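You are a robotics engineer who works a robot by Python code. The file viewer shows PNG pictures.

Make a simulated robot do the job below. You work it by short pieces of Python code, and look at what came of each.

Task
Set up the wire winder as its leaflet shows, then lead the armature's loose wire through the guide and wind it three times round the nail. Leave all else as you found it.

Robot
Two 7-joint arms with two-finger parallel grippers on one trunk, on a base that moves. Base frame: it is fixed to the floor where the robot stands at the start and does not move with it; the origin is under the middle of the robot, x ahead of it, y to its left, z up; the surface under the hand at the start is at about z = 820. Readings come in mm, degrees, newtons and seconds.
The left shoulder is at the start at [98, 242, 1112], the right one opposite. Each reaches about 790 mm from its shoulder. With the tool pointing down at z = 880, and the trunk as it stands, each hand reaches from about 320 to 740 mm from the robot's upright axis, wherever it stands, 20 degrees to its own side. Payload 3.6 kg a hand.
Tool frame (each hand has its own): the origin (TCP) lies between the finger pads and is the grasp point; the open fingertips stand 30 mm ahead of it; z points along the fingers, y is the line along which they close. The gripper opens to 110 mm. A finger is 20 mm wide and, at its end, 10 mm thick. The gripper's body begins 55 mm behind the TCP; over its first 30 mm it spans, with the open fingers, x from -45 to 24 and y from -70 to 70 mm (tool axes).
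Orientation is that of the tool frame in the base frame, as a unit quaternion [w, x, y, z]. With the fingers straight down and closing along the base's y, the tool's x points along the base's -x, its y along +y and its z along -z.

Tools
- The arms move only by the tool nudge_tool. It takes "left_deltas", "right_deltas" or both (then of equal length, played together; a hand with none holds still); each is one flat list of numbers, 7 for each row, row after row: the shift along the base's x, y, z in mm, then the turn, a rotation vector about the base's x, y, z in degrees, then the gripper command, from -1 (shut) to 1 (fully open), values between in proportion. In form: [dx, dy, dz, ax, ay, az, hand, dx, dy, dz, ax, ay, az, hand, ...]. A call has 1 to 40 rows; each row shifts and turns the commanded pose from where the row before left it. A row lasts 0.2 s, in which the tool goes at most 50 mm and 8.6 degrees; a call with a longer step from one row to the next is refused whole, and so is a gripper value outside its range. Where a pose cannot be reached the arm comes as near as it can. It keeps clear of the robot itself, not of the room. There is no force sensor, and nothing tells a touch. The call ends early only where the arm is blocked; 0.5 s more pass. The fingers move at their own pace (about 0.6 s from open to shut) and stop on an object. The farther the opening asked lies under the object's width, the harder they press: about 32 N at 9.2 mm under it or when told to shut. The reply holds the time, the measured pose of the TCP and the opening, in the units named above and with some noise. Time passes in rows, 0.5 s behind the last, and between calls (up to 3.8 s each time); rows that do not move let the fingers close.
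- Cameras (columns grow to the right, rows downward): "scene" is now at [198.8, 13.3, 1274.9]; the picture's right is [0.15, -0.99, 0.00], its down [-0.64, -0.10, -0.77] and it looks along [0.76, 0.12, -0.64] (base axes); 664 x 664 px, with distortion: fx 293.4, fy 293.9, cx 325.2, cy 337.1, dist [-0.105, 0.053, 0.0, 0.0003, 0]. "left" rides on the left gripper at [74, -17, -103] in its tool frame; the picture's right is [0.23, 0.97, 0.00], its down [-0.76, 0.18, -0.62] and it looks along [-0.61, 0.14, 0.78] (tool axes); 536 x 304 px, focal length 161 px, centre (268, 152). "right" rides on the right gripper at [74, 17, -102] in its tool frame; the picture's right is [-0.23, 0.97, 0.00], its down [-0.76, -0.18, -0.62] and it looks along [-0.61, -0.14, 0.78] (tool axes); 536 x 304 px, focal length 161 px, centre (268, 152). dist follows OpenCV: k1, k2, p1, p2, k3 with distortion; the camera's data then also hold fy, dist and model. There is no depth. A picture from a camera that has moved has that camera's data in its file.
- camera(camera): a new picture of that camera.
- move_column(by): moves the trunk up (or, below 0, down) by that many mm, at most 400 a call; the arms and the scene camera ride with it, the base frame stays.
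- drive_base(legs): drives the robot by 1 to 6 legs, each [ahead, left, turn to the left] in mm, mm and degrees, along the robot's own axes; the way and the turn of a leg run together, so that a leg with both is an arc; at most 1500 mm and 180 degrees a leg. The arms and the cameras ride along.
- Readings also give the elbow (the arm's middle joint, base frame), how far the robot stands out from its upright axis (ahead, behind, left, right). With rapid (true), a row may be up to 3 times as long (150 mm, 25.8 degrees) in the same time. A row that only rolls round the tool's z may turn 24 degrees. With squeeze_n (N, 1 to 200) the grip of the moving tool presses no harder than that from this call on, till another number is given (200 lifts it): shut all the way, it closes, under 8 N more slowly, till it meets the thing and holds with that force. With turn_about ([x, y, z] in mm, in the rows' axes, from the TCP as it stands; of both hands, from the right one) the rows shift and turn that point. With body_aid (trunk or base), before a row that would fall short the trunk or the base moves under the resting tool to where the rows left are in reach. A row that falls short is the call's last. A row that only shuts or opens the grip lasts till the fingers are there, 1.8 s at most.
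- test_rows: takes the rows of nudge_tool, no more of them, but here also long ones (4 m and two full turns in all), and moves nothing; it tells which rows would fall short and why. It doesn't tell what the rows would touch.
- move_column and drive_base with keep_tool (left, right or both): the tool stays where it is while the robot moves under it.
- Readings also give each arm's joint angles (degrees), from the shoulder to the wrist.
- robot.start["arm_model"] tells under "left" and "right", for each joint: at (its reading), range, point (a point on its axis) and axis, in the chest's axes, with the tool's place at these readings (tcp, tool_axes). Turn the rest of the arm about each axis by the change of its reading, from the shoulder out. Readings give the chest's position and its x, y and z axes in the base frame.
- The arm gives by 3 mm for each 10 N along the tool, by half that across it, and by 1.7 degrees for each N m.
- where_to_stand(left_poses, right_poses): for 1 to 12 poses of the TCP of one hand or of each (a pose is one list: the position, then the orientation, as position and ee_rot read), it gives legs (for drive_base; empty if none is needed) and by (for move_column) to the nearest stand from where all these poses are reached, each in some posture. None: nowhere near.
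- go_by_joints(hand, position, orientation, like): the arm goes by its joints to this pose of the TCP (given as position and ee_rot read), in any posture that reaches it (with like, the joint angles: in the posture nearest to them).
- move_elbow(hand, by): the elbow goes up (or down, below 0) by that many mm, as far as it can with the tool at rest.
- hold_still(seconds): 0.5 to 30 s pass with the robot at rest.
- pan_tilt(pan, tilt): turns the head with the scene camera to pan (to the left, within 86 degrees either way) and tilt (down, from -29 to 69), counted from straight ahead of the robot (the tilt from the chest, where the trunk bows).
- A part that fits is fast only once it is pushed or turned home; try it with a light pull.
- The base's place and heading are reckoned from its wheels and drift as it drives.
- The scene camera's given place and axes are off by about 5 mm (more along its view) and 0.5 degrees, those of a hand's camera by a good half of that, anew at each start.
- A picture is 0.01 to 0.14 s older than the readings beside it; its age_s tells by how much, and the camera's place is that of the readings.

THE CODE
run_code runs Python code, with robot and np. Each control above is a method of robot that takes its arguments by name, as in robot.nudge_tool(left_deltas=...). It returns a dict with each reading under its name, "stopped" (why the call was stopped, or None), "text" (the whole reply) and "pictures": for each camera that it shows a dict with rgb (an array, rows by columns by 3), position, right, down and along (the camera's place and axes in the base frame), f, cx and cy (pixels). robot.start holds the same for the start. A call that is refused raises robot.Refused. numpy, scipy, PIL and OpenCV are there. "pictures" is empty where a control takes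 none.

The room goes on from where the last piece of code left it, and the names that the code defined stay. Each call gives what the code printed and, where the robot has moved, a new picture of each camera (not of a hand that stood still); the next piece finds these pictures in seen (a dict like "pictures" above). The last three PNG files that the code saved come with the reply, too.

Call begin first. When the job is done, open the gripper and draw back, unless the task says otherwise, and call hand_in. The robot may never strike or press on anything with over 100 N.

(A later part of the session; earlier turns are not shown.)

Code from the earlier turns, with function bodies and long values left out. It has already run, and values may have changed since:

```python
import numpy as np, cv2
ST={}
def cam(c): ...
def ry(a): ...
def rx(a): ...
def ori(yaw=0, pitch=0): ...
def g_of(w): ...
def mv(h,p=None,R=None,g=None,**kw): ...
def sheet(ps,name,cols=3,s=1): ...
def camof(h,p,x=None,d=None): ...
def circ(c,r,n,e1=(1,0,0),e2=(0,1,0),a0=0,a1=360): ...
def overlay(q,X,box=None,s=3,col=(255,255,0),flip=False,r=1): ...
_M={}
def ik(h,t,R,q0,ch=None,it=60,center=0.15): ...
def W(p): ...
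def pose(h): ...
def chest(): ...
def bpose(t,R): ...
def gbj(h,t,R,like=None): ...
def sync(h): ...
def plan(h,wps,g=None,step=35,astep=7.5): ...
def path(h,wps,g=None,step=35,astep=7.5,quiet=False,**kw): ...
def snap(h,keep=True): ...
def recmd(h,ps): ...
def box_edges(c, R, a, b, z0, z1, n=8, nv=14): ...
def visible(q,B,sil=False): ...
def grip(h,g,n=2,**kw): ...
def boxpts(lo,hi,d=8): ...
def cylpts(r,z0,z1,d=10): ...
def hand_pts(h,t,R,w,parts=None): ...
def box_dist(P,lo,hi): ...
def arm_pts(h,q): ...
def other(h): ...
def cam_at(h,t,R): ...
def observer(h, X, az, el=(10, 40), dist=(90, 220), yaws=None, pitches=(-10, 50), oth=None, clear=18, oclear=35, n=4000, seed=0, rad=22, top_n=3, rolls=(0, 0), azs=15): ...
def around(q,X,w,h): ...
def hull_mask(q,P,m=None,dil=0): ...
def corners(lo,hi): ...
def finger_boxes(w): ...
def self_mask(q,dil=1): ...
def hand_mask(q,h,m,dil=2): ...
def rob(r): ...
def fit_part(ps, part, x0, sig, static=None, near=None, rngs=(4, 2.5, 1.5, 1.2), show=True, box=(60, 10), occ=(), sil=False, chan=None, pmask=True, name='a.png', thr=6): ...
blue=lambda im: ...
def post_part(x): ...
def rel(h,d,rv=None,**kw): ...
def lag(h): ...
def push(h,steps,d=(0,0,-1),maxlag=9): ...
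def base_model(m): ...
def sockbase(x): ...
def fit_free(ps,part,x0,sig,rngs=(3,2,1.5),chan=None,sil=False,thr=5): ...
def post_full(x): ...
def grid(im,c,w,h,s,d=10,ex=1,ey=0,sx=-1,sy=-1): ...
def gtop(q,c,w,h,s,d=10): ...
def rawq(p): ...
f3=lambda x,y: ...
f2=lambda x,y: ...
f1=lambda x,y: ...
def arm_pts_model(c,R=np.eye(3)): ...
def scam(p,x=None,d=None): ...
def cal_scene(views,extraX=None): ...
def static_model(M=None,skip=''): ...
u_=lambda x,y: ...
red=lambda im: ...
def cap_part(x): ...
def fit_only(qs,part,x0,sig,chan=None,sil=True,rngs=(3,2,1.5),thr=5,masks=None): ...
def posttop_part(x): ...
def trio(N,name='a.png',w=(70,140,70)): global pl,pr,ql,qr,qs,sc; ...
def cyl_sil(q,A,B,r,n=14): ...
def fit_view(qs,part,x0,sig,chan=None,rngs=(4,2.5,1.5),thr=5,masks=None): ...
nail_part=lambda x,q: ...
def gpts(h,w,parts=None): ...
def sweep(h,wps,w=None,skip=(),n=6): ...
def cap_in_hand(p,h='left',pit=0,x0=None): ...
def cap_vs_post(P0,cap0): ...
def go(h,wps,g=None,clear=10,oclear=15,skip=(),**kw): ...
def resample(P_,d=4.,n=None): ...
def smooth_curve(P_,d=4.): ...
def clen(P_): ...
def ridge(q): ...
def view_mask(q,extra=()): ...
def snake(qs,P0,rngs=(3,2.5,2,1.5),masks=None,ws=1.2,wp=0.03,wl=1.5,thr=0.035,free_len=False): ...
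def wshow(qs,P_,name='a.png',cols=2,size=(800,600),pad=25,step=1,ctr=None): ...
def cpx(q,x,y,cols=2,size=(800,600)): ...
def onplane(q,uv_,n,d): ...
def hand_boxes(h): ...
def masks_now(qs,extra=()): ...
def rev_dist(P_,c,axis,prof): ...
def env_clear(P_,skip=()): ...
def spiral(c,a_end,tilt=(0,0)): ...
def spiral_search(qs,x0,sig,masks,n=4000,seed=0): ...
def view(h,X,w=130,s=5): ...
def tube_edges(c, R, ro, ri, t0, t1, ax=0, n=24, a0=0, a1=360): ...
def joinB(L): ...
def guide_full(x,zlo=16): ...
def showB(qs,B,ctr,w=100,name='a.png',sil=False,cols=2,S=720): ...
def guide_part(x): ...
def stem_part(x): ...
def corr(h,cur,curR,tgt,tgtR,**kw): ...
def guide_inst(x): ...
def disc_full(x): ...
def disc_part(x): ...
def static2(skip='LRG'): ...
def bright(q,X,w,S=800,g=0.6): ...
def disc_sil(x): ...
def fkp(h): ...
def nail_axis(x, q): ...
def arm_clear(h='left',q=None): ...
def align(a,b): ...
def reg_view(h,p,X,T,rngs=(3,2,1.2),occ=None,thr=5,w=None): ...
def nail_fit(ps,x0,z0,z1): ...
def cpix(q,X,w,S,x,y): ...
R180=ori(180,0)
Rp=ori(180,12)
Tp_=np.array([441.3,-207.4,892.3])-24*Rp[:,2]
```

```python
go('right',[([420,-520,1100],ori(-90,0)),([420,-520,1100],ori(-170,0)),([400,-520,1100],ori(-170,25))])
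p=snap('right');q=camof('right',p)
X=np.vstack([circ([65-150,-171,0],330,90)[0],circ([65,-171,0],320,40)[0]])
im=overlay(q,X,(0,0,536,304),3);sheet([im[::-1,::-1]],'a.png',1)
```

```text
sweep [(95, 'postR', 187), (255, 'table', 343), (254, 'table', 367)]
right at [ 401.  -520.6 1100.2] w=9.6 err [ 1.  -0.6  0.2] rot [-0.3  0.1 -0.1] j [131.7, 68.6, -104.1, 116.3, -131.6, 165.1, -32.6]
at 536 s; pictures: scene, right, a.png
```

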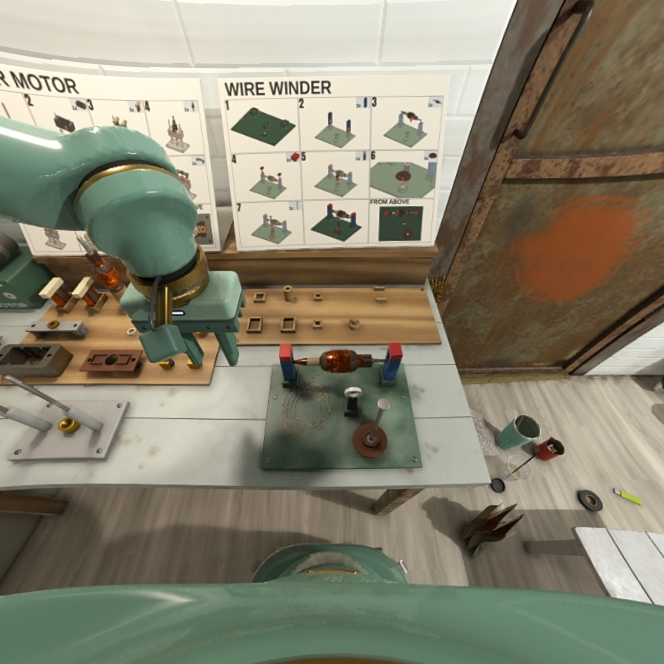

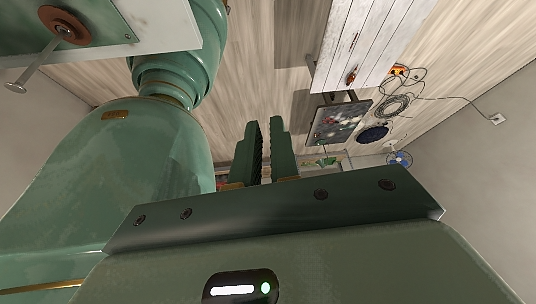

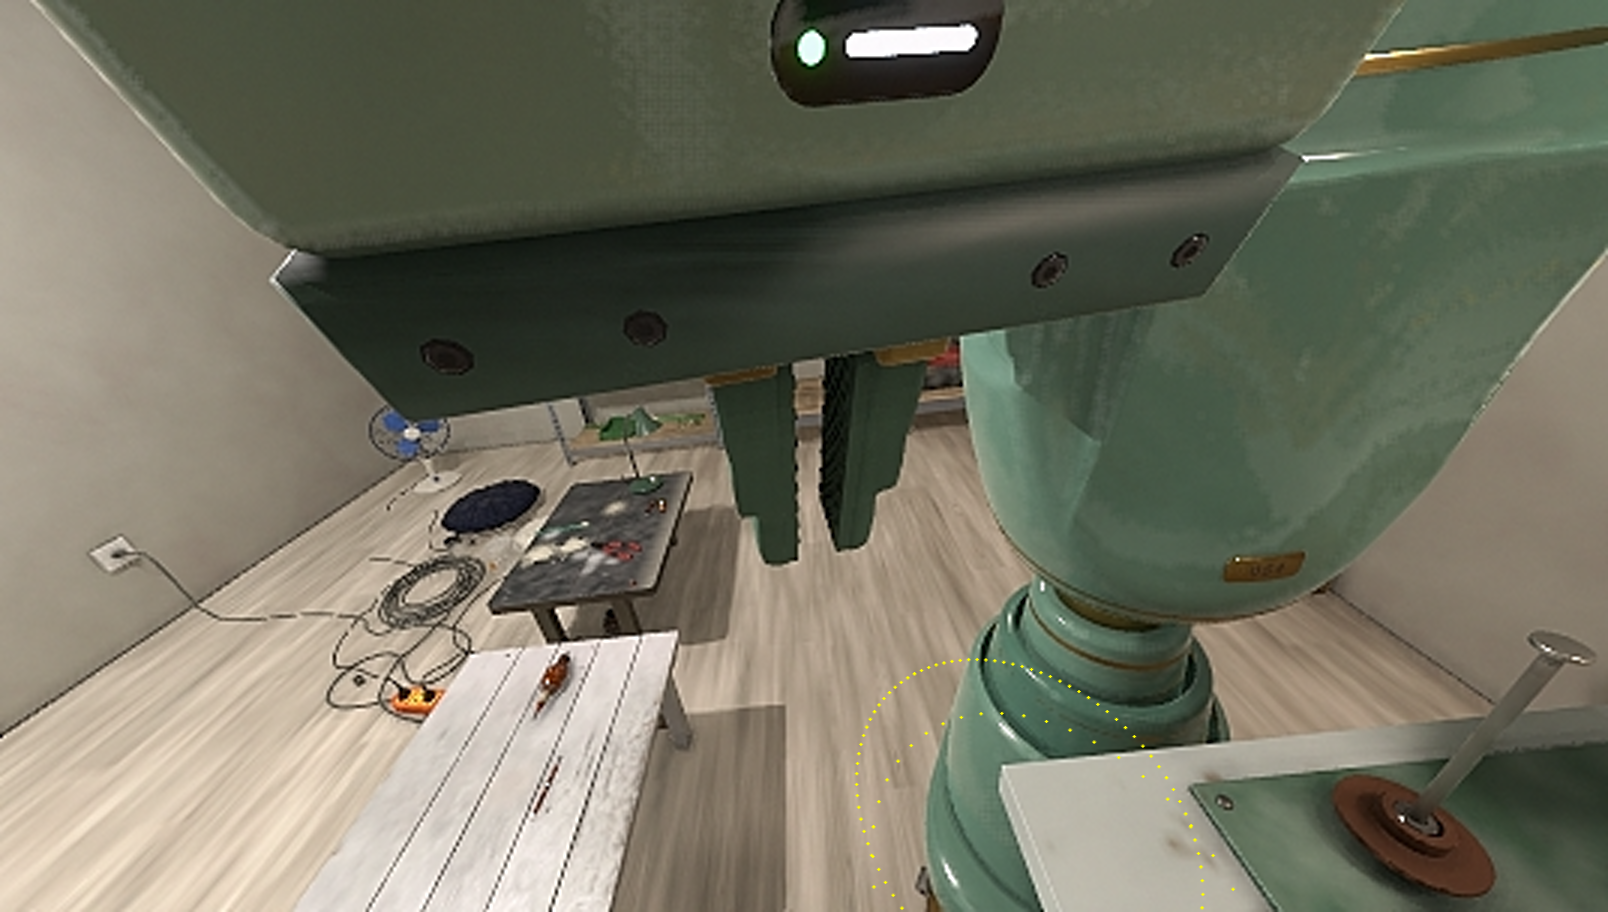

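```python
go('right',[([420,-520,1100],ori(-170,0)),([440,-420,1080],ori(-170,0))])
c0,cR=chest();print(c0,ST['right_joint angles'])
CM=np.array([500.8,-235,888])
def ik_best(h,t,R,ch,q0,j7=None):
    best=None
    for d7 in (0,-120,120,-240,240):
        q=np.array(q0,float);q[6]=np.clip(q[6]+d7,-160,160)
        r=ik(h,np.array(t,float),R,q,ch,center=0.3)
        if best is None or (r[1]>1,-r[2])<(best[1]>1,-best[2]): best=r
    return best
qR=[110,35,-95,110,-115,100,0];qL=[115,30,-100,110,-100,90,0]
for back in (100,150,200):
    ch=(c0+[-back,0,0],cR);print('back',back)
    for nm,h,t,R in [('com-20','right',CM,ry(-20)@ori(90,0)),('com+55','right',CM,ry(55)@ori(90,0)),('com+55b','right',CM,ry(55)@ori(-90,0)),
        ('windnear','right',[270,-235,940],ori(0,0)),('windnearL','left',[270,-235,940],ori(0,0)),('windfarL','left',[490,-235,945],ori(0,0)),
        ('feed','right',[480,-225,915],rx(35)@ry(15)@ori(180,0)),('feed2','right',[480,-225,915],rx(35)@ry(15)@ori(0,0))]:
        q,err,mar,el=ik_best(h,t,R,ch,qR if h=='right' else qL);print('  ',nm,q.round(0),round(err,1),round(mar),el.round(0))
print(_M['left'][5])
```

```text
sweep [(254, 'table', 368), (179, 'postR', 273)]
right at [ 441.1 -419.1 1078.9] w=9.6 err [ 1.1  0.9 -1.1] rot [-0.1  0.1  0. ] j [117.1, 60.3, -84.7, 127.3, -114.9, 125.5, 14.5]
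[ 126.8  -170.99 1155.5 ] [117.1, 60.3, -84.7, 127.3, -114.9, 125.5, 14.5]
back 100
   com-20 [  98.   21. -102.   98. -140.   87.  147.] 0.0 24 [ 344. -501. 1133.]
   com+55 [  98.  -14. -128.   21.  -73.  136.   68.] 156.4 9 [ 341. -319. 1122.]
   com+55b [  97.  -15. -128.   20.  -74.  138. -113.] 154.9 8 [ 340. -315. 1118.]
   windnear [ 113.   22. -106.  134. -115.   88.  -96.] 0.0 10 [ 338. -505. 1210.]
   windnearL [ 111.   -2. -102.  113. -110.   88.  -92.] 0.0 21 [ 354.   31. 1207.]
   windfarL [ 107.   -4. -105.   65. -105.   94. -141.] 0.0 19 [ 355.   16. 1184.]
   feed [ 89.  28. -88.  79. -87.  83.  14.] 0.0 51 [ 327. -535. 1096.]
   feed2 [  87.   28.  -86.   79.  -90.   85. -166.] 0.0 6 [ 326. -535. 1090.]
back 150
   com-20 [  99.   17. -104.   84. -133.   81.  140.] 0.0 31 [ 300. -480. 1138.]
   com+55 [ 105.  -10. -119.   25.  -66.  127.   78.] 258.5 13 [ 298. -338. 1161.]
   com+55b [ 102.   -4. -122.   33.  -71.  124. -101.] 168.3 19 [ 304. -370. 1148.]
   windnear [ 112.   23. -106.  125. -113.   89. -107.] 0.0 19 [ 285. -514. 1206.]
   windnearL [ 111.    1. -103.  106. -109.   89. -103.] 0.0 24 [ 306.   43. 1203.]
   windfarL [ 105.  -12. -106.   43. -105.   98. -157.] 0.0 11 [ 297.  -22. 1168.]
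   feed [ 90.  20. -89.  60. -86.  90.   2.] 0.0 43 [ 292. -493. 1100.]
   feed2 [  71.   12.  -45.   60. -138.  120.  172.] 0.0 0 [ 273. -457. 1018.]
back 200
   com-20 [  99.   11. -105.   68. -125.   77.  130.] 0.0 34 [ 255. -450. 1137.]
   com+55 [  93.    3.  -60.   20.  -64.  137. -154.] 668.6 18 [ 256. -407. 1129.]
   com+55b [ 108.   -6. -113.   28.  -63.  123.  -97.] 333.8 17 [ 250. -355. 1182.]
   windnear [ 112.   23. -107.  115. -111.   89. -117.] 0.0 29 [ 236. -513. 1204.]
   windnearL [ 110.    1. -104.   96. -108.   90. -113.] 0.0 24 [ 257.   46. 1199.]
   windfarL [ 105.  -16. -117.   25.  -90.   97. -164.] 50.1 7 [ 239.  -45. 1165.]
   feed [ 91.   4. -86.  26. -92. 105. -20.] 0.0 24 [ 253. -409. 1104.]
   feed2 [ 91.   4. -85.  26. -94. 105. 161.] 0.0 11 [ 253. -410. 1102.]
[[ -66.  170.]
 [ -23.  147.]
 [-147.  147.]
 [   2.  144.]
 [-164.  164.]
 [-164.  164.]
 [-172.  172.]]
at 538 s; pictures: scene, right
```

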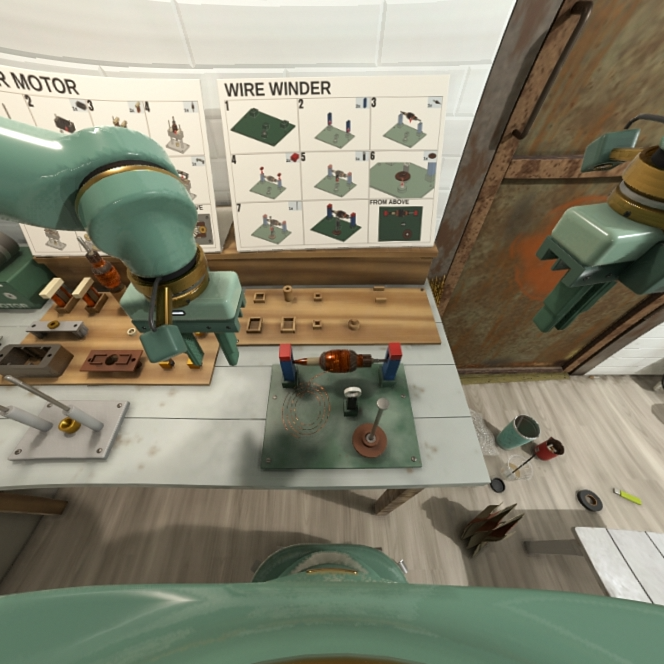

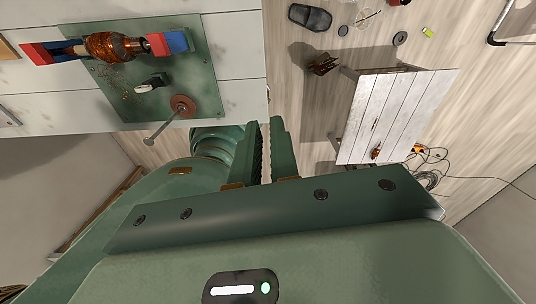

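```python
for dz,du in ((0,0),(-60,25),(-110,55)):
    ch=(c0+[du,0,dz],ry(np.degrees(np.arctan(du/500)))@cR);print('dz',dz)
    for lean in(-20,35,45,55):
        for yw in(90,-90):
            R=ry(lean)@ori(yw,0);t=CM-20*R[:,2]
            q,err,mar,el=ik_best('right',t,R,ch,qR);print('  ',lean,yw,q.round(0),round(err,1),round(mar),el.round(0),env_clear(hand_pts('right',t,R,30),('arm',)))
```

```text
dz 0
   -20 90 [  96.   25.  -99.  122. -151.  103.  157.] 0.0 13 [ 437. -522. 1126.] (np.float64(7.654132126173718), 'nailh')
   -20 -90 [ 114.   19. -118.  122. -135.   81.   -5.] 0.0 22 [ 440. -494. 1214.] (np.float64(7.654132126173718), 'nailh')
   35 90 [  98.   13. -104.   73.  -97.  116.  108.] 0.0 36 [ 453. -460. 1131.] (np.float64(20.0), 'postR')
   35 -90 [  98.   13. -104.   73.  -97.  116.  -72.] 0.0 36 [ 453. -459. 1133.] (np.float64(20.0), 'postR')
   45 90 [  97.    8. -109.   60.  -94.  126.   94.] 0.0 31 [ 455. -431. 1124.] (np.float64(20.0), 'postR')
   45 -90 [  97.    8. -109.   60.  -93.  126.  -86.] 0.0 31 [ 455. -431. 1125.] (np.float64(20.0), 'postR')
   55 90 [  95.    1. -117.   45.  -94.  142.   75.] 0.0 22 [ 454. -394. 1112.] (np.float64(20.0), 'postR')
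   55 -90 [  95.    1. -117.   45.  -94.  142. -105.] 0.0 22 [ 454. -394. 1112.] (np.float64(20.0), 'postR')
dz -60
   -20 90 [ 105.   25.  -93.  128. -146.  111.  156.] 0.0 16 [ 462. -522. 1101.] (np.float64(7.654132126173718), 'nailh')
   -20 -90 [ 124.   21. -111.  128. -127.   86.   -7.] 0.0 16 [ 452. -503. 1191.] (np.float64(7.654132126173718), 'nailh')
   35 90 [ 108.   17. -102.   83.  -92.  117.  114.] 0.0 40 [ 474. -479. 1110.] (np.float64(20.0), 'postR')
   35 -90 [ 108.   17. -103.   83.  -92.  117.  -66.] 0.0 40 [ 474. -479. 1111.] (np.float64(20.0), 'postR')
   45 90 [ 107.   13. -107.   74.  -87.  125.  103.] 0.0 36 [ 478. -459. 1105.] (np.float64(20.0), 'postR')
   45 -90 [ 107.   13. -107.   74.  -87.  125.  -77.] 0.0 36 [ 478. -458. 1105.] (np.float64(20.0), 'postR')
   55 90 [ 106.    8. -114.   63.  -85.  136.   90.] 0.0 28 [ 481. -433. 1096.] (np.float64(20.0), 'postR')
   55 -90 [ 106.    8. -114.   63.  -85.  136.  -90.] 0.0 28 [ 481. -433. 1096.] (np.float64(20.0), 'postR')
dz -110
   -20 90 [ 114.   24.  -86.  133. -140.  119.  157.] 0.0 11 [ 491. -518. 1079.] (np.float64(7.654132126173718), 'nailh')
   -20 -90 [ 132.   23. -103.  133. -122.   94.   -9.] 0.0 11 [ 469. -511. 1164.] (np.float64(7.654132126173718), 'nailh')
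   35 90 [ 117.   20. -100.   92.  -87.  117.  120.] 0.0 43 [ 497. -495. 1090.] (np.float64(20.0), 'postR')
   35 -90 [ 117.   20. -100.   92.  -87.  117.  -60.] 0.0 43 [ 497. -494. 1090.] (np.float64(20.0), 'postR')
   45 90 [ 116.   17. -105.   84.  -82.  124.  111.] 0.0 40 [ 501. -479. 1085.] (np.float64(20.0), 'postR')
   45 -90 [ 116.   17. -105.   84.  -82.  124.  -69.] 0.0 40 [ 501. -479. 1084.] (np.float64(20.0), 'postR')
   55 90 [ 115.   13. -110.   76.  -79.  132.  101.] 0.0 32 [ 506. -461. 1078.] (np.float64(20.0), 'postR')
   55 -90 [ 115.   13. -110.   76.  -79.  132.  -79.] 0.0 32 [ 506. -461. 1077.] (np.float64(20.0), 'postR')
at 538 s; pictures: none, as the robot has not moved
```

```python
go('left',[([470,10,960],ori(0,0))])
go('right',[([450,-200,1040],ori(-170,0)),([440,-160,1000],ori(-150,0))])
def views3():
    return [camof('left',snap('left')),camof('right',snap('right')),scam(cam('scene'))]
Q=views3();M_=masks_now(Q)
xs=spiral_search(Q,[437,-130,850,185,0.1,-0.4],[8,8,8,15,.2,.3],M_)
P0=resample(spiral(xs[:3],xs[3],xs[4:6]),4.)
P1,cnt=snake(Q,P0,masks=M_)
wshow(Q,P1,step=2);print(P1[::12].round(0),P1[-1])
```

```text
sweep [(67, 'postL', 278)]
left at [469.4  11.6 960.5] w=37.6 err [-0.6  1.6  0.5] rot [-0.   0.4  0. ] j [130.0, 43.5, -122.5, 126.4, -102.2, 81.8, -128.3]
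sweep [(58, 'nailh', 90), (56, 'nailh', 37)]
right at [ 440.1 -160.1  999. ] w=9.6 err [ 0.1 -0.1 -1. ] rot [-0.1  0.1  0.2] j [106.7, 11.2, -87.0, 110.5, -119.4, 112.1, 32.3]
spiral [ 436.8  -137.4   842.5   152.7     0.12   -0.32] 0.12998171
[[ 460. -133.  844.]
 [ 424. -119.  830.]
 [ 417. -156.  846.]
 [ 458. -152.  853.]
 [ 455. -113.  836.]
 [ 413. -119.  828.]
 [ 410. -160.  843.]
 [ 451. -167.  857.]
 [ 473. -130.  845.]
 [ 442. -100.  831.]
 [ 403. -120.  829.]
 [ 405. -160.  850.]
 [ 446. -170.  866.]
 [ 480. -146.  849.]
 [ 466. -103.  841.]
 [ 423.  -95.  827.]] [ 397.52 -116.39  831.5 ]
at 542 s; pictures: scene, right, left, a.png
```

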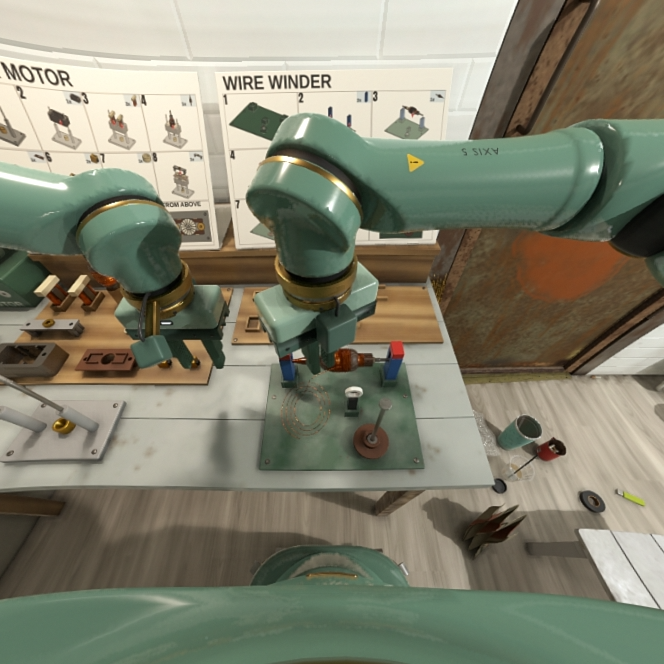

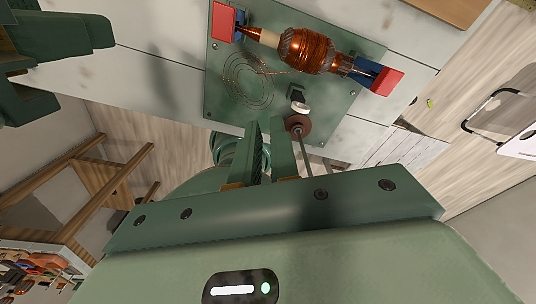

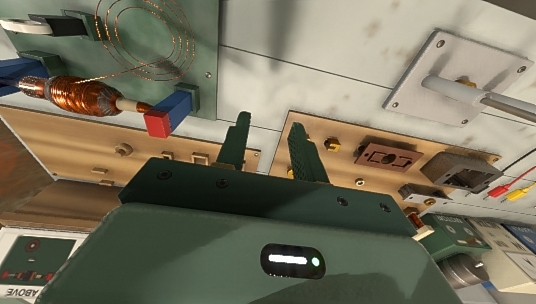

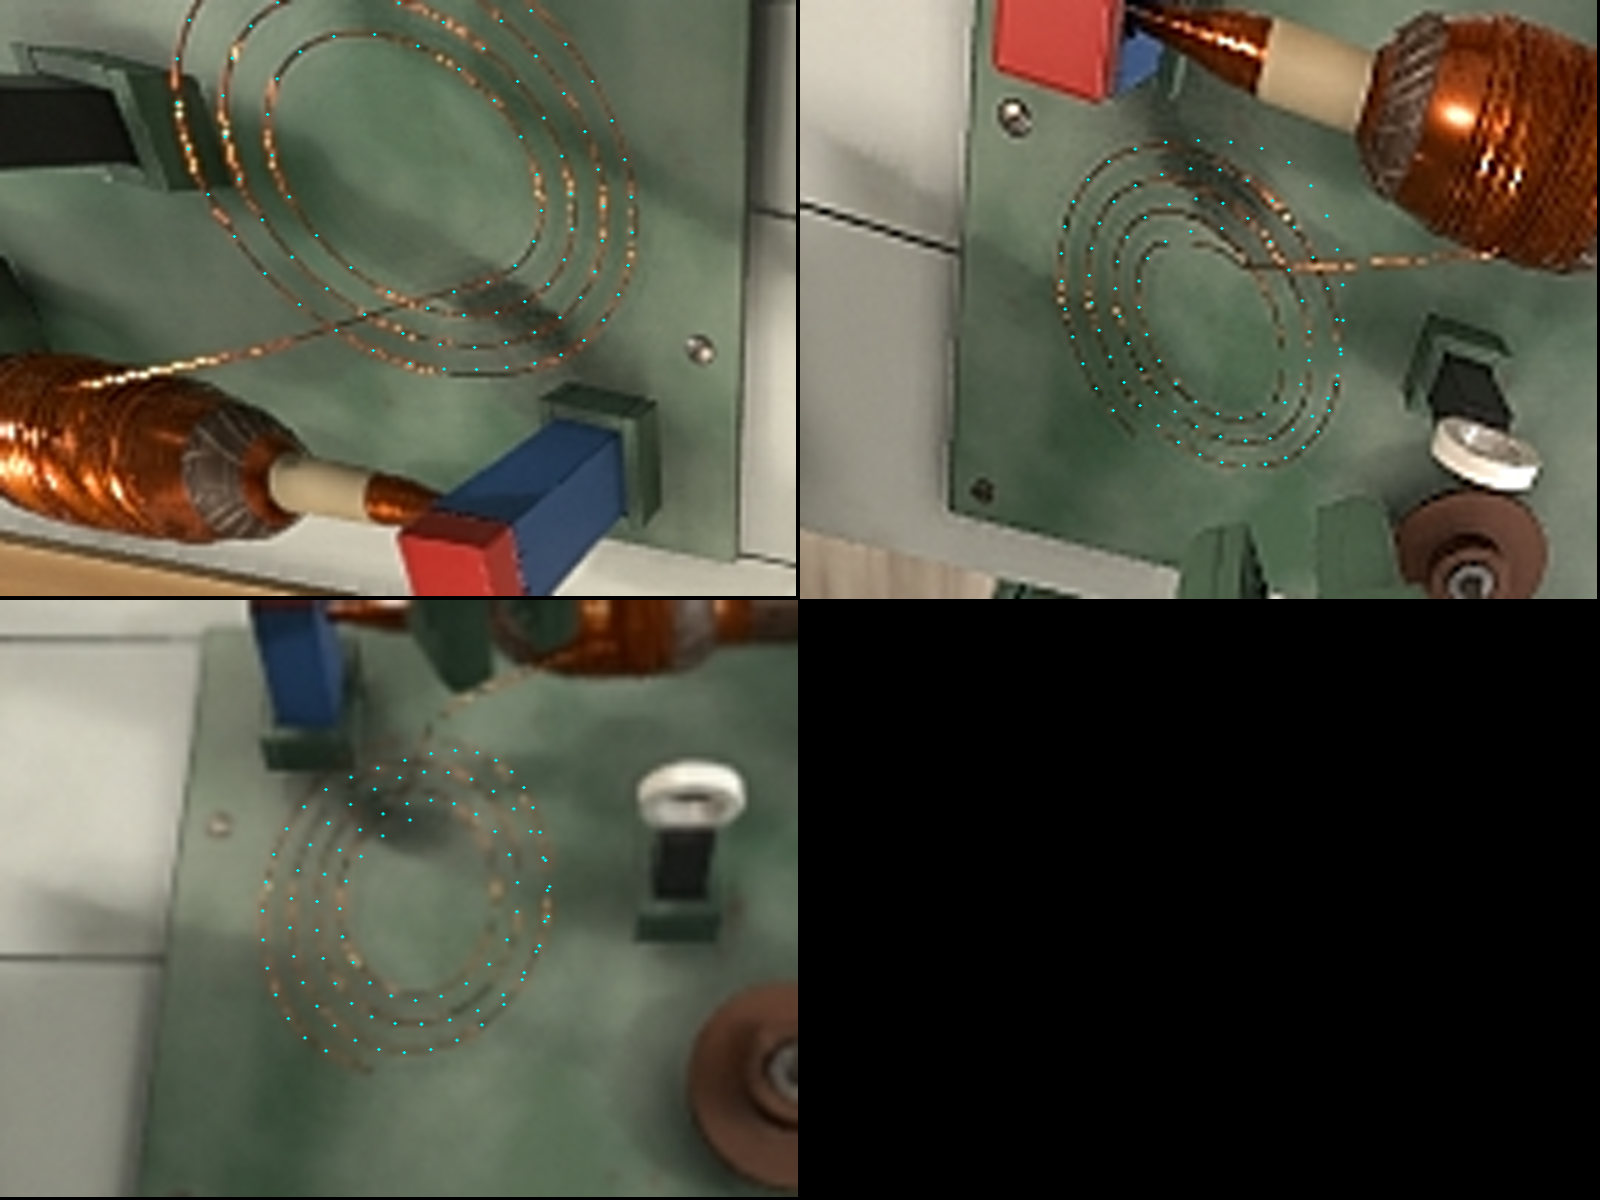

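```python
go('left',[([450,30,1000],ori(0,5))])
def comR(lean): return ry(lean)@ori(-90,0)
def comT(lean,d=20): return CM-d*comR(lean)[:,2]
go('right',[([480,-225,1020],ori(-110,0)),(comT(0,100),comR(0)),(comT(-5,60),comR(-5))],g=g_of(36))
q=camof('right',snap('right'))
X=np.vstack([circ([500.8,v_,888],r__,24,(1,0,0),(0,0,1))[0] for v_,r__ in((-243,11.5),(-225,11.5),(-218,20),(-158,20))])
sheet([overlay(q,X,around(q,CM+[0,20,0],160,160),5,col=(0,255,255))],'a.png',1)
```

```text
sweep [(78, 'postL', 40)]
left at [448.6  31.3 999.7] w=37.6 err [-1.4  1.3 -0.3] rot [-0.1  0.1 -0.1] j [138.4, 50.6, -121.9, 134.8, -103.9, 85.8, -127.8]
sweep [(54, 'nailh', 69), (42, 'postR', 101), (21, 'postR', 97)]
right at [ 495.5 -234.9  944.9] w=35.7 err [-0.1  0.1 -2.9] rot [-0.4  0.   0.3] j [108.7, 24.1, -100.1, 113.9, -120.7, 97.4, -30.8]
at 545 s; pictures: scene, right, left, a.png
```

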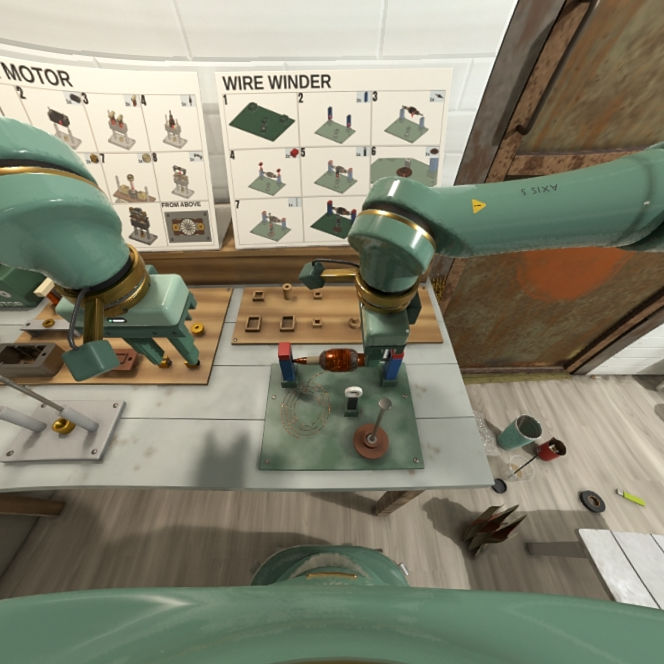

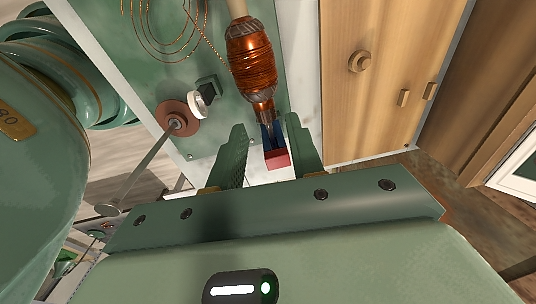

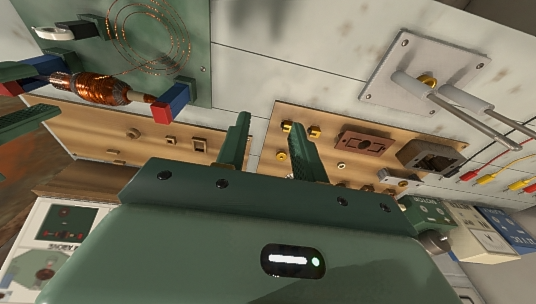

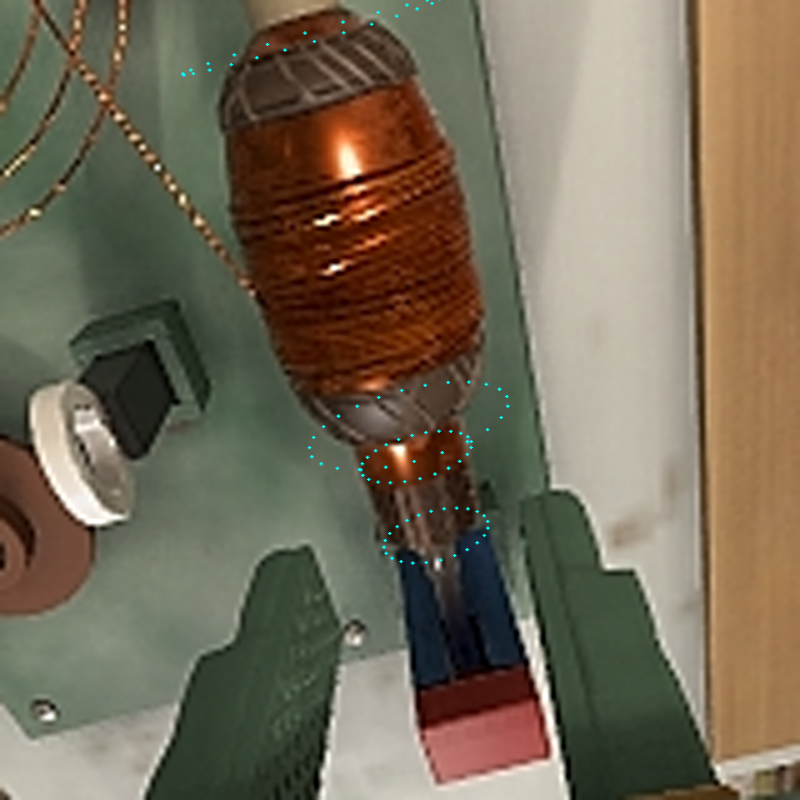

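```python
go('right',[(comT(-10,40),comR(-10)),(comT(-18),comR(-18))],clear=7,skip=('arm',),step=12)
grip('right',g_of(24),1);grip('right',-1,1);print(lag('right'))
go('right',[(comT(a),comR(a)) for a in range(-10,23,8)],clear=7,skip=('arm',),astep=4);print(lag('right'))
go('left',[([430,20,1000],ori(0,0))])
trio([430,-135,890],w=(240,200,130))
```

```text
sweep [(16, 'guide', 97), (11, 'guide', 102)]
right at [ 495.  -235.6  907.1] w=35.7 err [ 0.4 -0.6  0.1] rot [-0.2 -0.1 -0. ] j [106.3, 23.6, -106.6, 122.0, -139.6, 93.7, -16.3]
right width 23.8
right width 21.7
[-0.29 -0.64 -0.23]
sweep [(15, 'nailh', 105), (20, 'postR', 107), (20, 'postR', 111), (20, 'postR', 120), (20, 'postR', 131)]
right at [ 509.8 -235.9  907.1] w=21.7 err [ 1.5 -0.9  0.6] rot [-0.2  0.2  0.4] j [101.8, 18.6, -102.5, 88.5, -101.2, 104.8, -56.9]
[ 0.83 -1.23  0.4 ]
sweep [(91, 'kit2c', 142)]
left at [ 428.5   21.5 1000.4] w=37.6 err [-1.5  1.5  0.4] rot [ 0.2  0.2 -0.2] j [137.4, 49.0, -120.2, 134.9, -99.1, 87.4, -128.1]
at 551 s; pictures: scene, right, left, a.png
```

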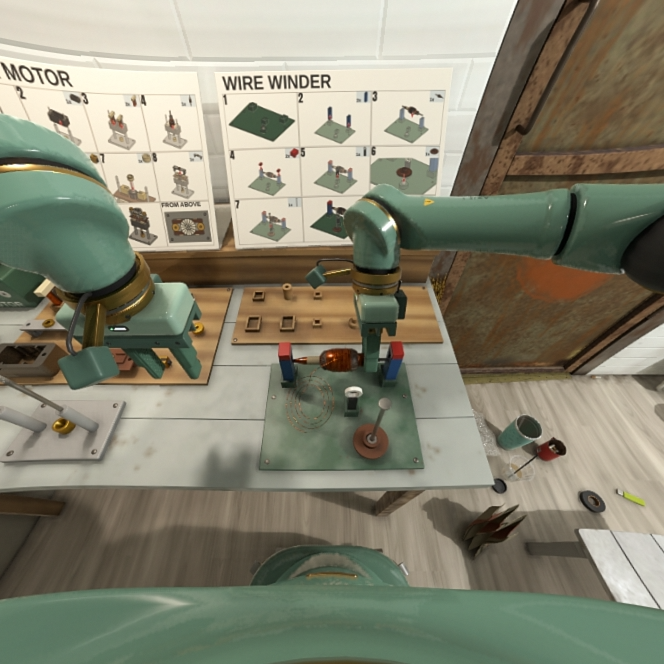

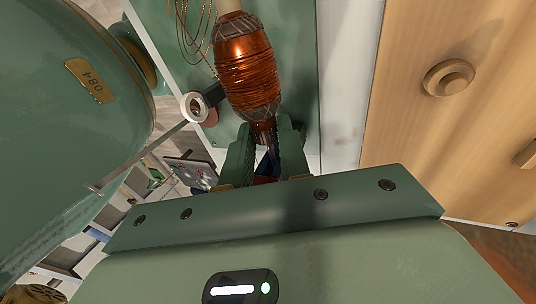

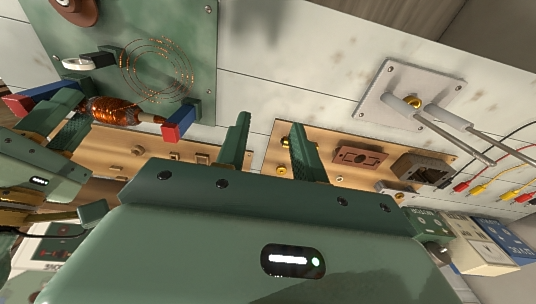

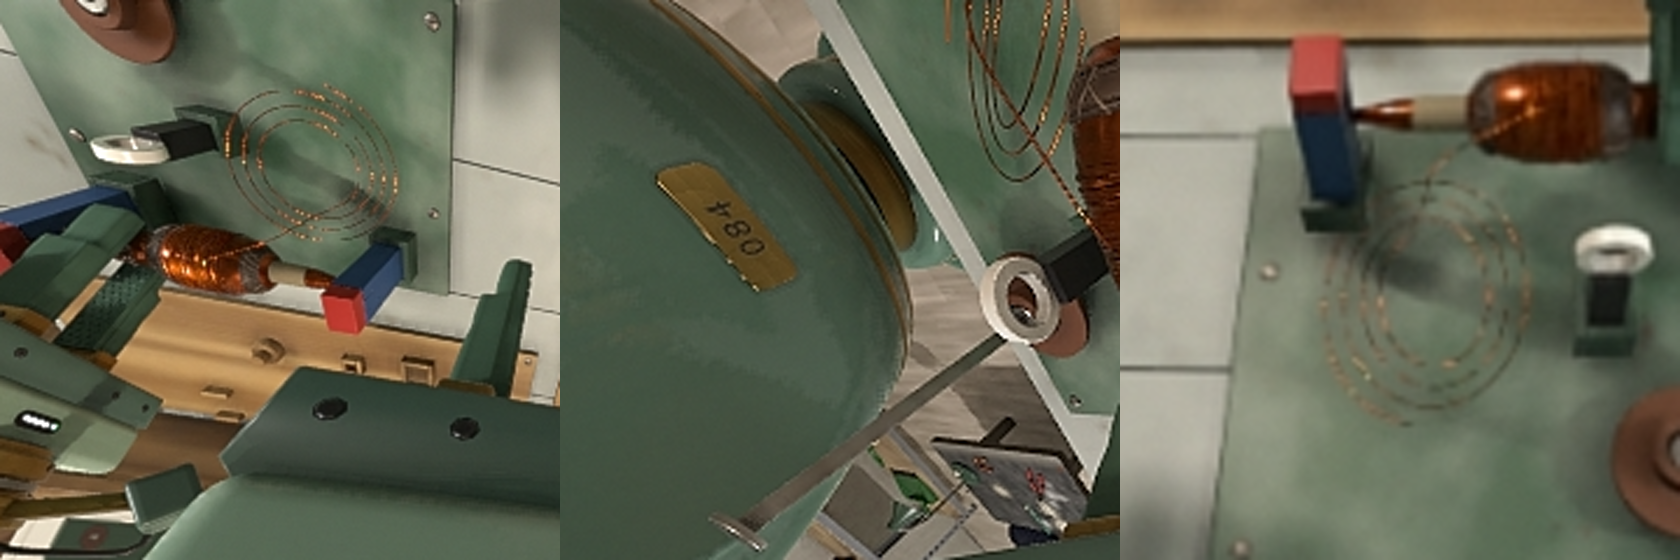

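```python
go('right',[(comT(a),comR(a)) for a in (28,34,40,46,52,58)],clear=7,skip=('arm',),astep=4);print(lag('right'))
robot.hold_still(seconds=1)
Q=views3();wshow(Q,None,ctr=np.array([[430,-190,980],[430,-80,860],[380,-130,900],[500,-130,900]]),pad=10)
```

```text
sweep [(20, 'postR', 146), (20, 'postR', 158), (20, 'postR', 169), (20, 'postR', 180), (20, 'postR', 190), (20, 'postR', 197)]
right at [ 518.4 -236.   897.9] w=21.7 err [ 0.6 -1.  -0.7] rot [ 0.1 -0.3  0. ] j [97.0, 0.1, -120.9, 45.0, -90.8, 145.1, -107.9]
[-0.03 -1.15 -0.3 ]
at 554 s; pictures: scene, right, a.png
```

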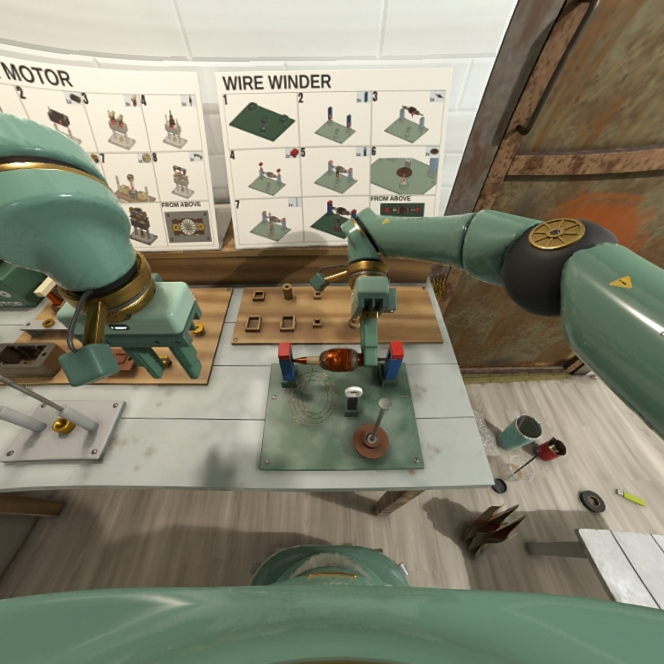

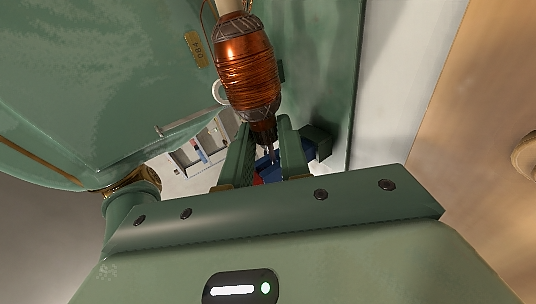

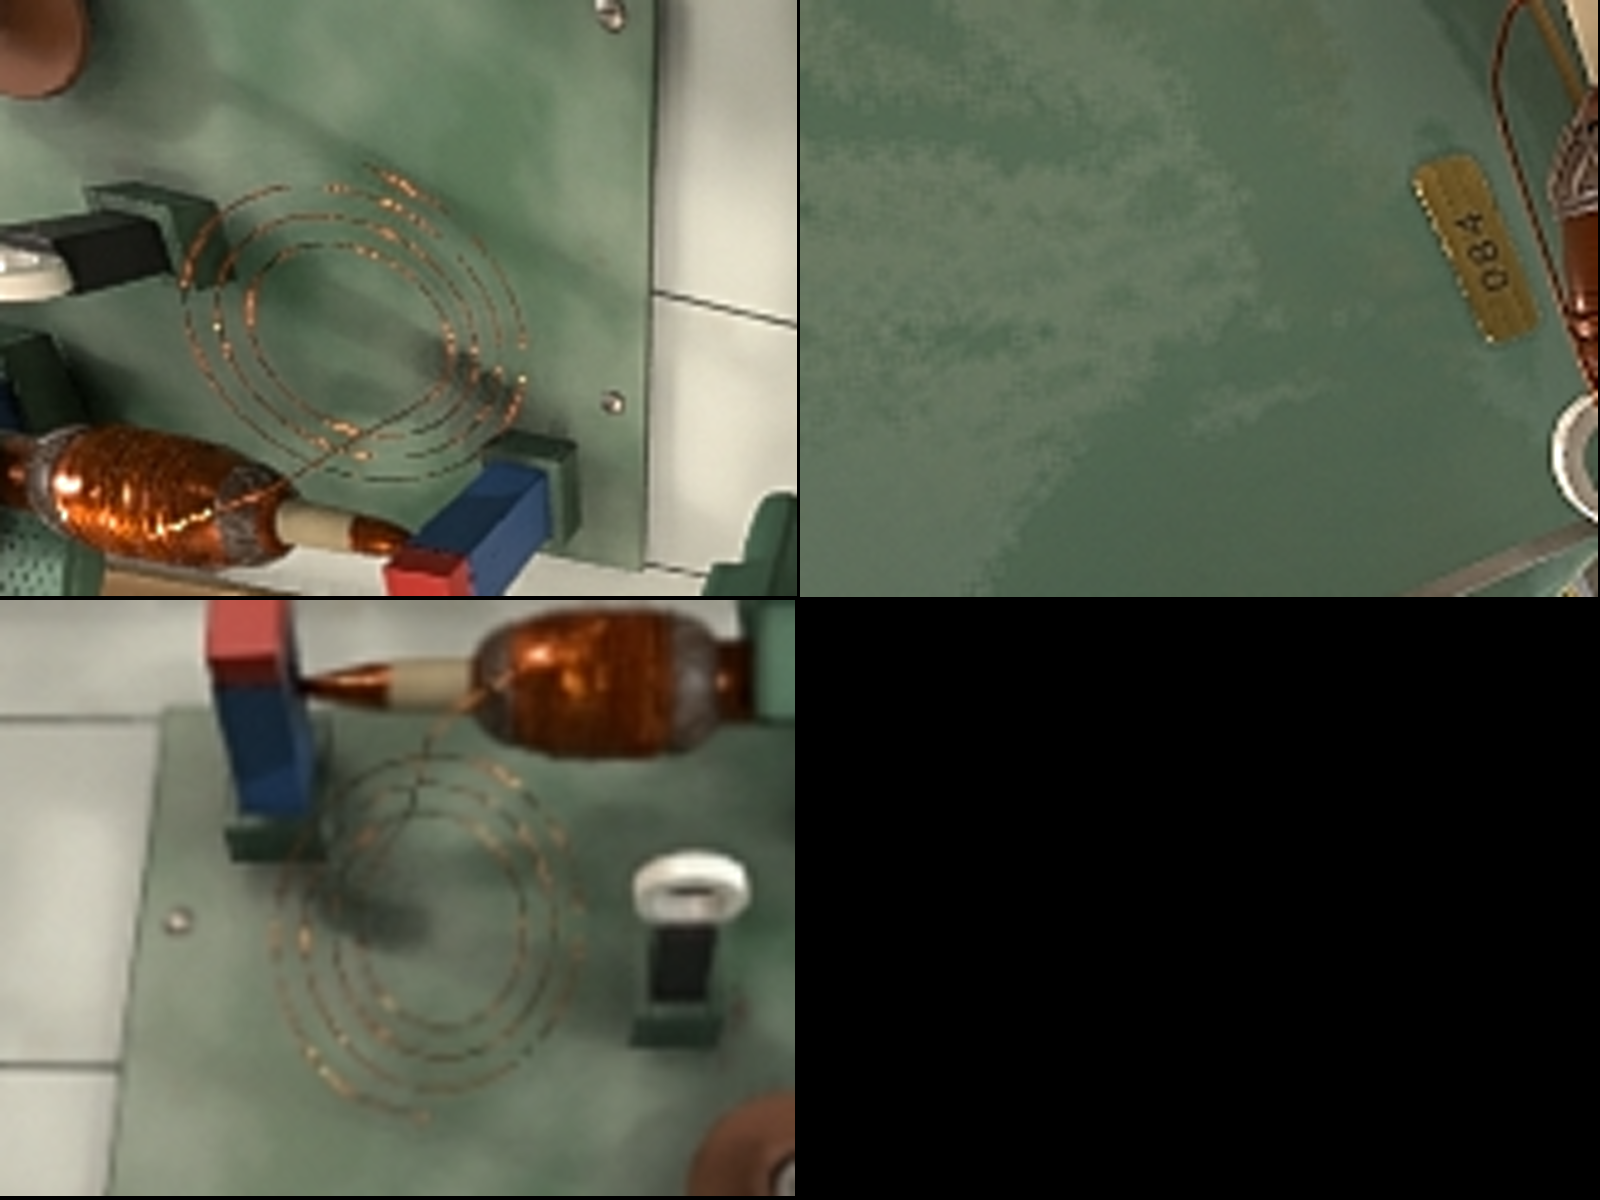

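```python
Q2=[Q[0],Q[2]];M_=masks_now(Q2)
xs=spiral_search(Q2,[437,-140,855,180,0.2,-0.3],[8,8,12,10,.3,.3],M_,n=6000)
P0=resample(spiral(xs[:3],xs[3],xs[4:6]),4.)
P1,cnt=snake(Q2,P0,masks=M_)
wshow(Q2,P1,step=2);print(P1[::8].round(0),P1[-1])
```

```text
spiral [ 451.79 -143.09  855.25  183.97    0.15   -0.24] 0.07263915
[[ 466. -126.  864.]
 [ 441. -120.  850.]
 [ 428. -147.  847.]
 [ 443. -168.  861.]
 [ 471. -158.  867.]
 [ 477. -131.  858.]
 [ 455. -113.  848.]
 [ 428. -126.  842.]
 [ 422. -156.  846.]
 [ 440. -175.  861.]
 [ 469. -169.  870.]
 [ 483. -142.  868.]
 [ 473. -114.  858.]
 [ 447. -106.  846.]
 [ 420. -120.  841.]
 [ 414. -151.  844.]
 [ 427. -176.  856.]
 [ 455. -181.  870.]
 [ 483. -167.  871.]
 [ 496. -140.  863.]
 [ 484. -115.  850.]
 [ 459. -104.  834.]
 [ 432. -113.  823.]
 [ 412. -135.  831.]] [ 406.66 -142.86  843.81]
at 554 s; pictures: a.png
```

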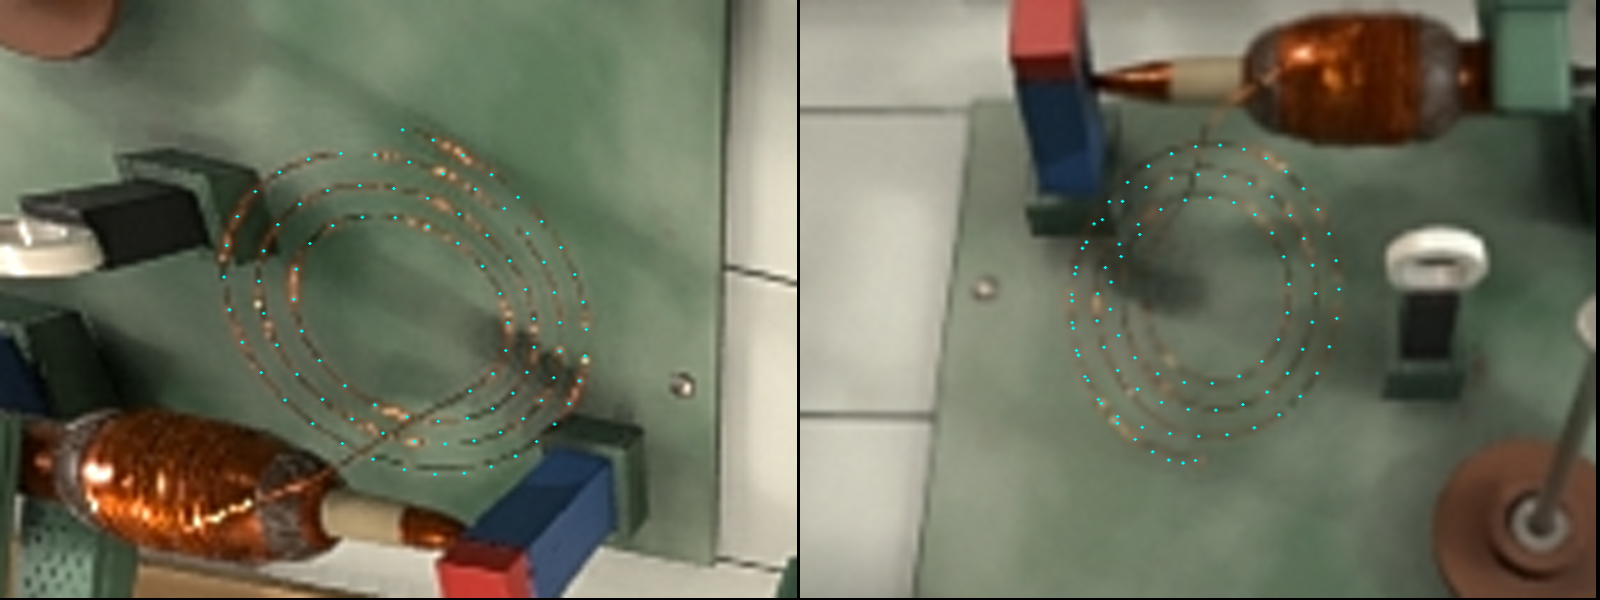

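```python
QA=list(Q2)
E0=np.array([420,-135,842.])
o1=observer('left',E0,-90,el=(15,42),dist=(100,220),yaws=(-30,60),pitches=(-25,40),azs=40,n=6000,rad=30,clear=25,top_n=3)
o2=observer('left',E0,-90,el=(15,45),dist=(100,220),yaws=(150,290),pitches=(-25,60),azs=40,n=6000,rad=30,clear=25,top_n=3)
```

```text
1.44 [483.  -1. 886.] [-27.  19.   0.] [104.  74.] env 27 table oth 152 [ 110.   50. -118.  134. -138.   72. -136.]
2.58 [ 331. -136.  889.] [229.  57.   0.] [441.  82.] env 27 boss oth 102 [ 79.  44. -98. 124. -77.  57.  93.]
2.45 [316. -99. 890.] [222.  59.   0.] [478.  98.] env 27 table oth 133 [ 79.  48. -98. 125. -74.  67.  79.]
2.29 [ 317. -151.  887.] [249.  58.   0.] [459. 101.] env 26 boss oth 110 [  73.   49.  -97.  136. -100.   38.  130.]
at 554 s; pictures: none, as the robot has not moved
```

```python
go('left',[([470,5,950],ori(-10,5)),([475,0,888],ori(-20,14))],g=g_of(20));print(arm_clear())
QA.append(camof('left',snap('left')))
go('left',[([440,-10,980],ori(-5,5)),([420,-95,955],ori(0,25))],clear=15);print(arm_clear())
QA.append(camof('left',snap('left')))
wshow(QA,None,ctr=np.array([[400,-185,840],[400,-95,830],[495,-185,870],[495,-95,870]]),pad=6)
```

```text
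sweep [(66, 'postL', 161), (29, 'table', 150)]
left at [475.    0.8 888.8] w=19.9 err [0.  0.8 0.8] rot [ 0.3  0.4 -0.2] j [120.2, 43.3, -129.0, 132.3, -129.4, 67.3, -125.0]
(121, array([ 387.,  266., 1213.]))
sweep [(45, 'table', 154), (45, 'postL', 121)]
left at [417.7 -92.7 956. ] w=19.9 err [-2.3  2.3  1. ] rot [0.  0.1 0.1] j [128.7, 17.7, -116.4, 142.6, -134.1, 86.5, -77.5]
(218, array([ 428.,  138., 1276.]))
at 558 s; pictures: scene, left, a.png
```

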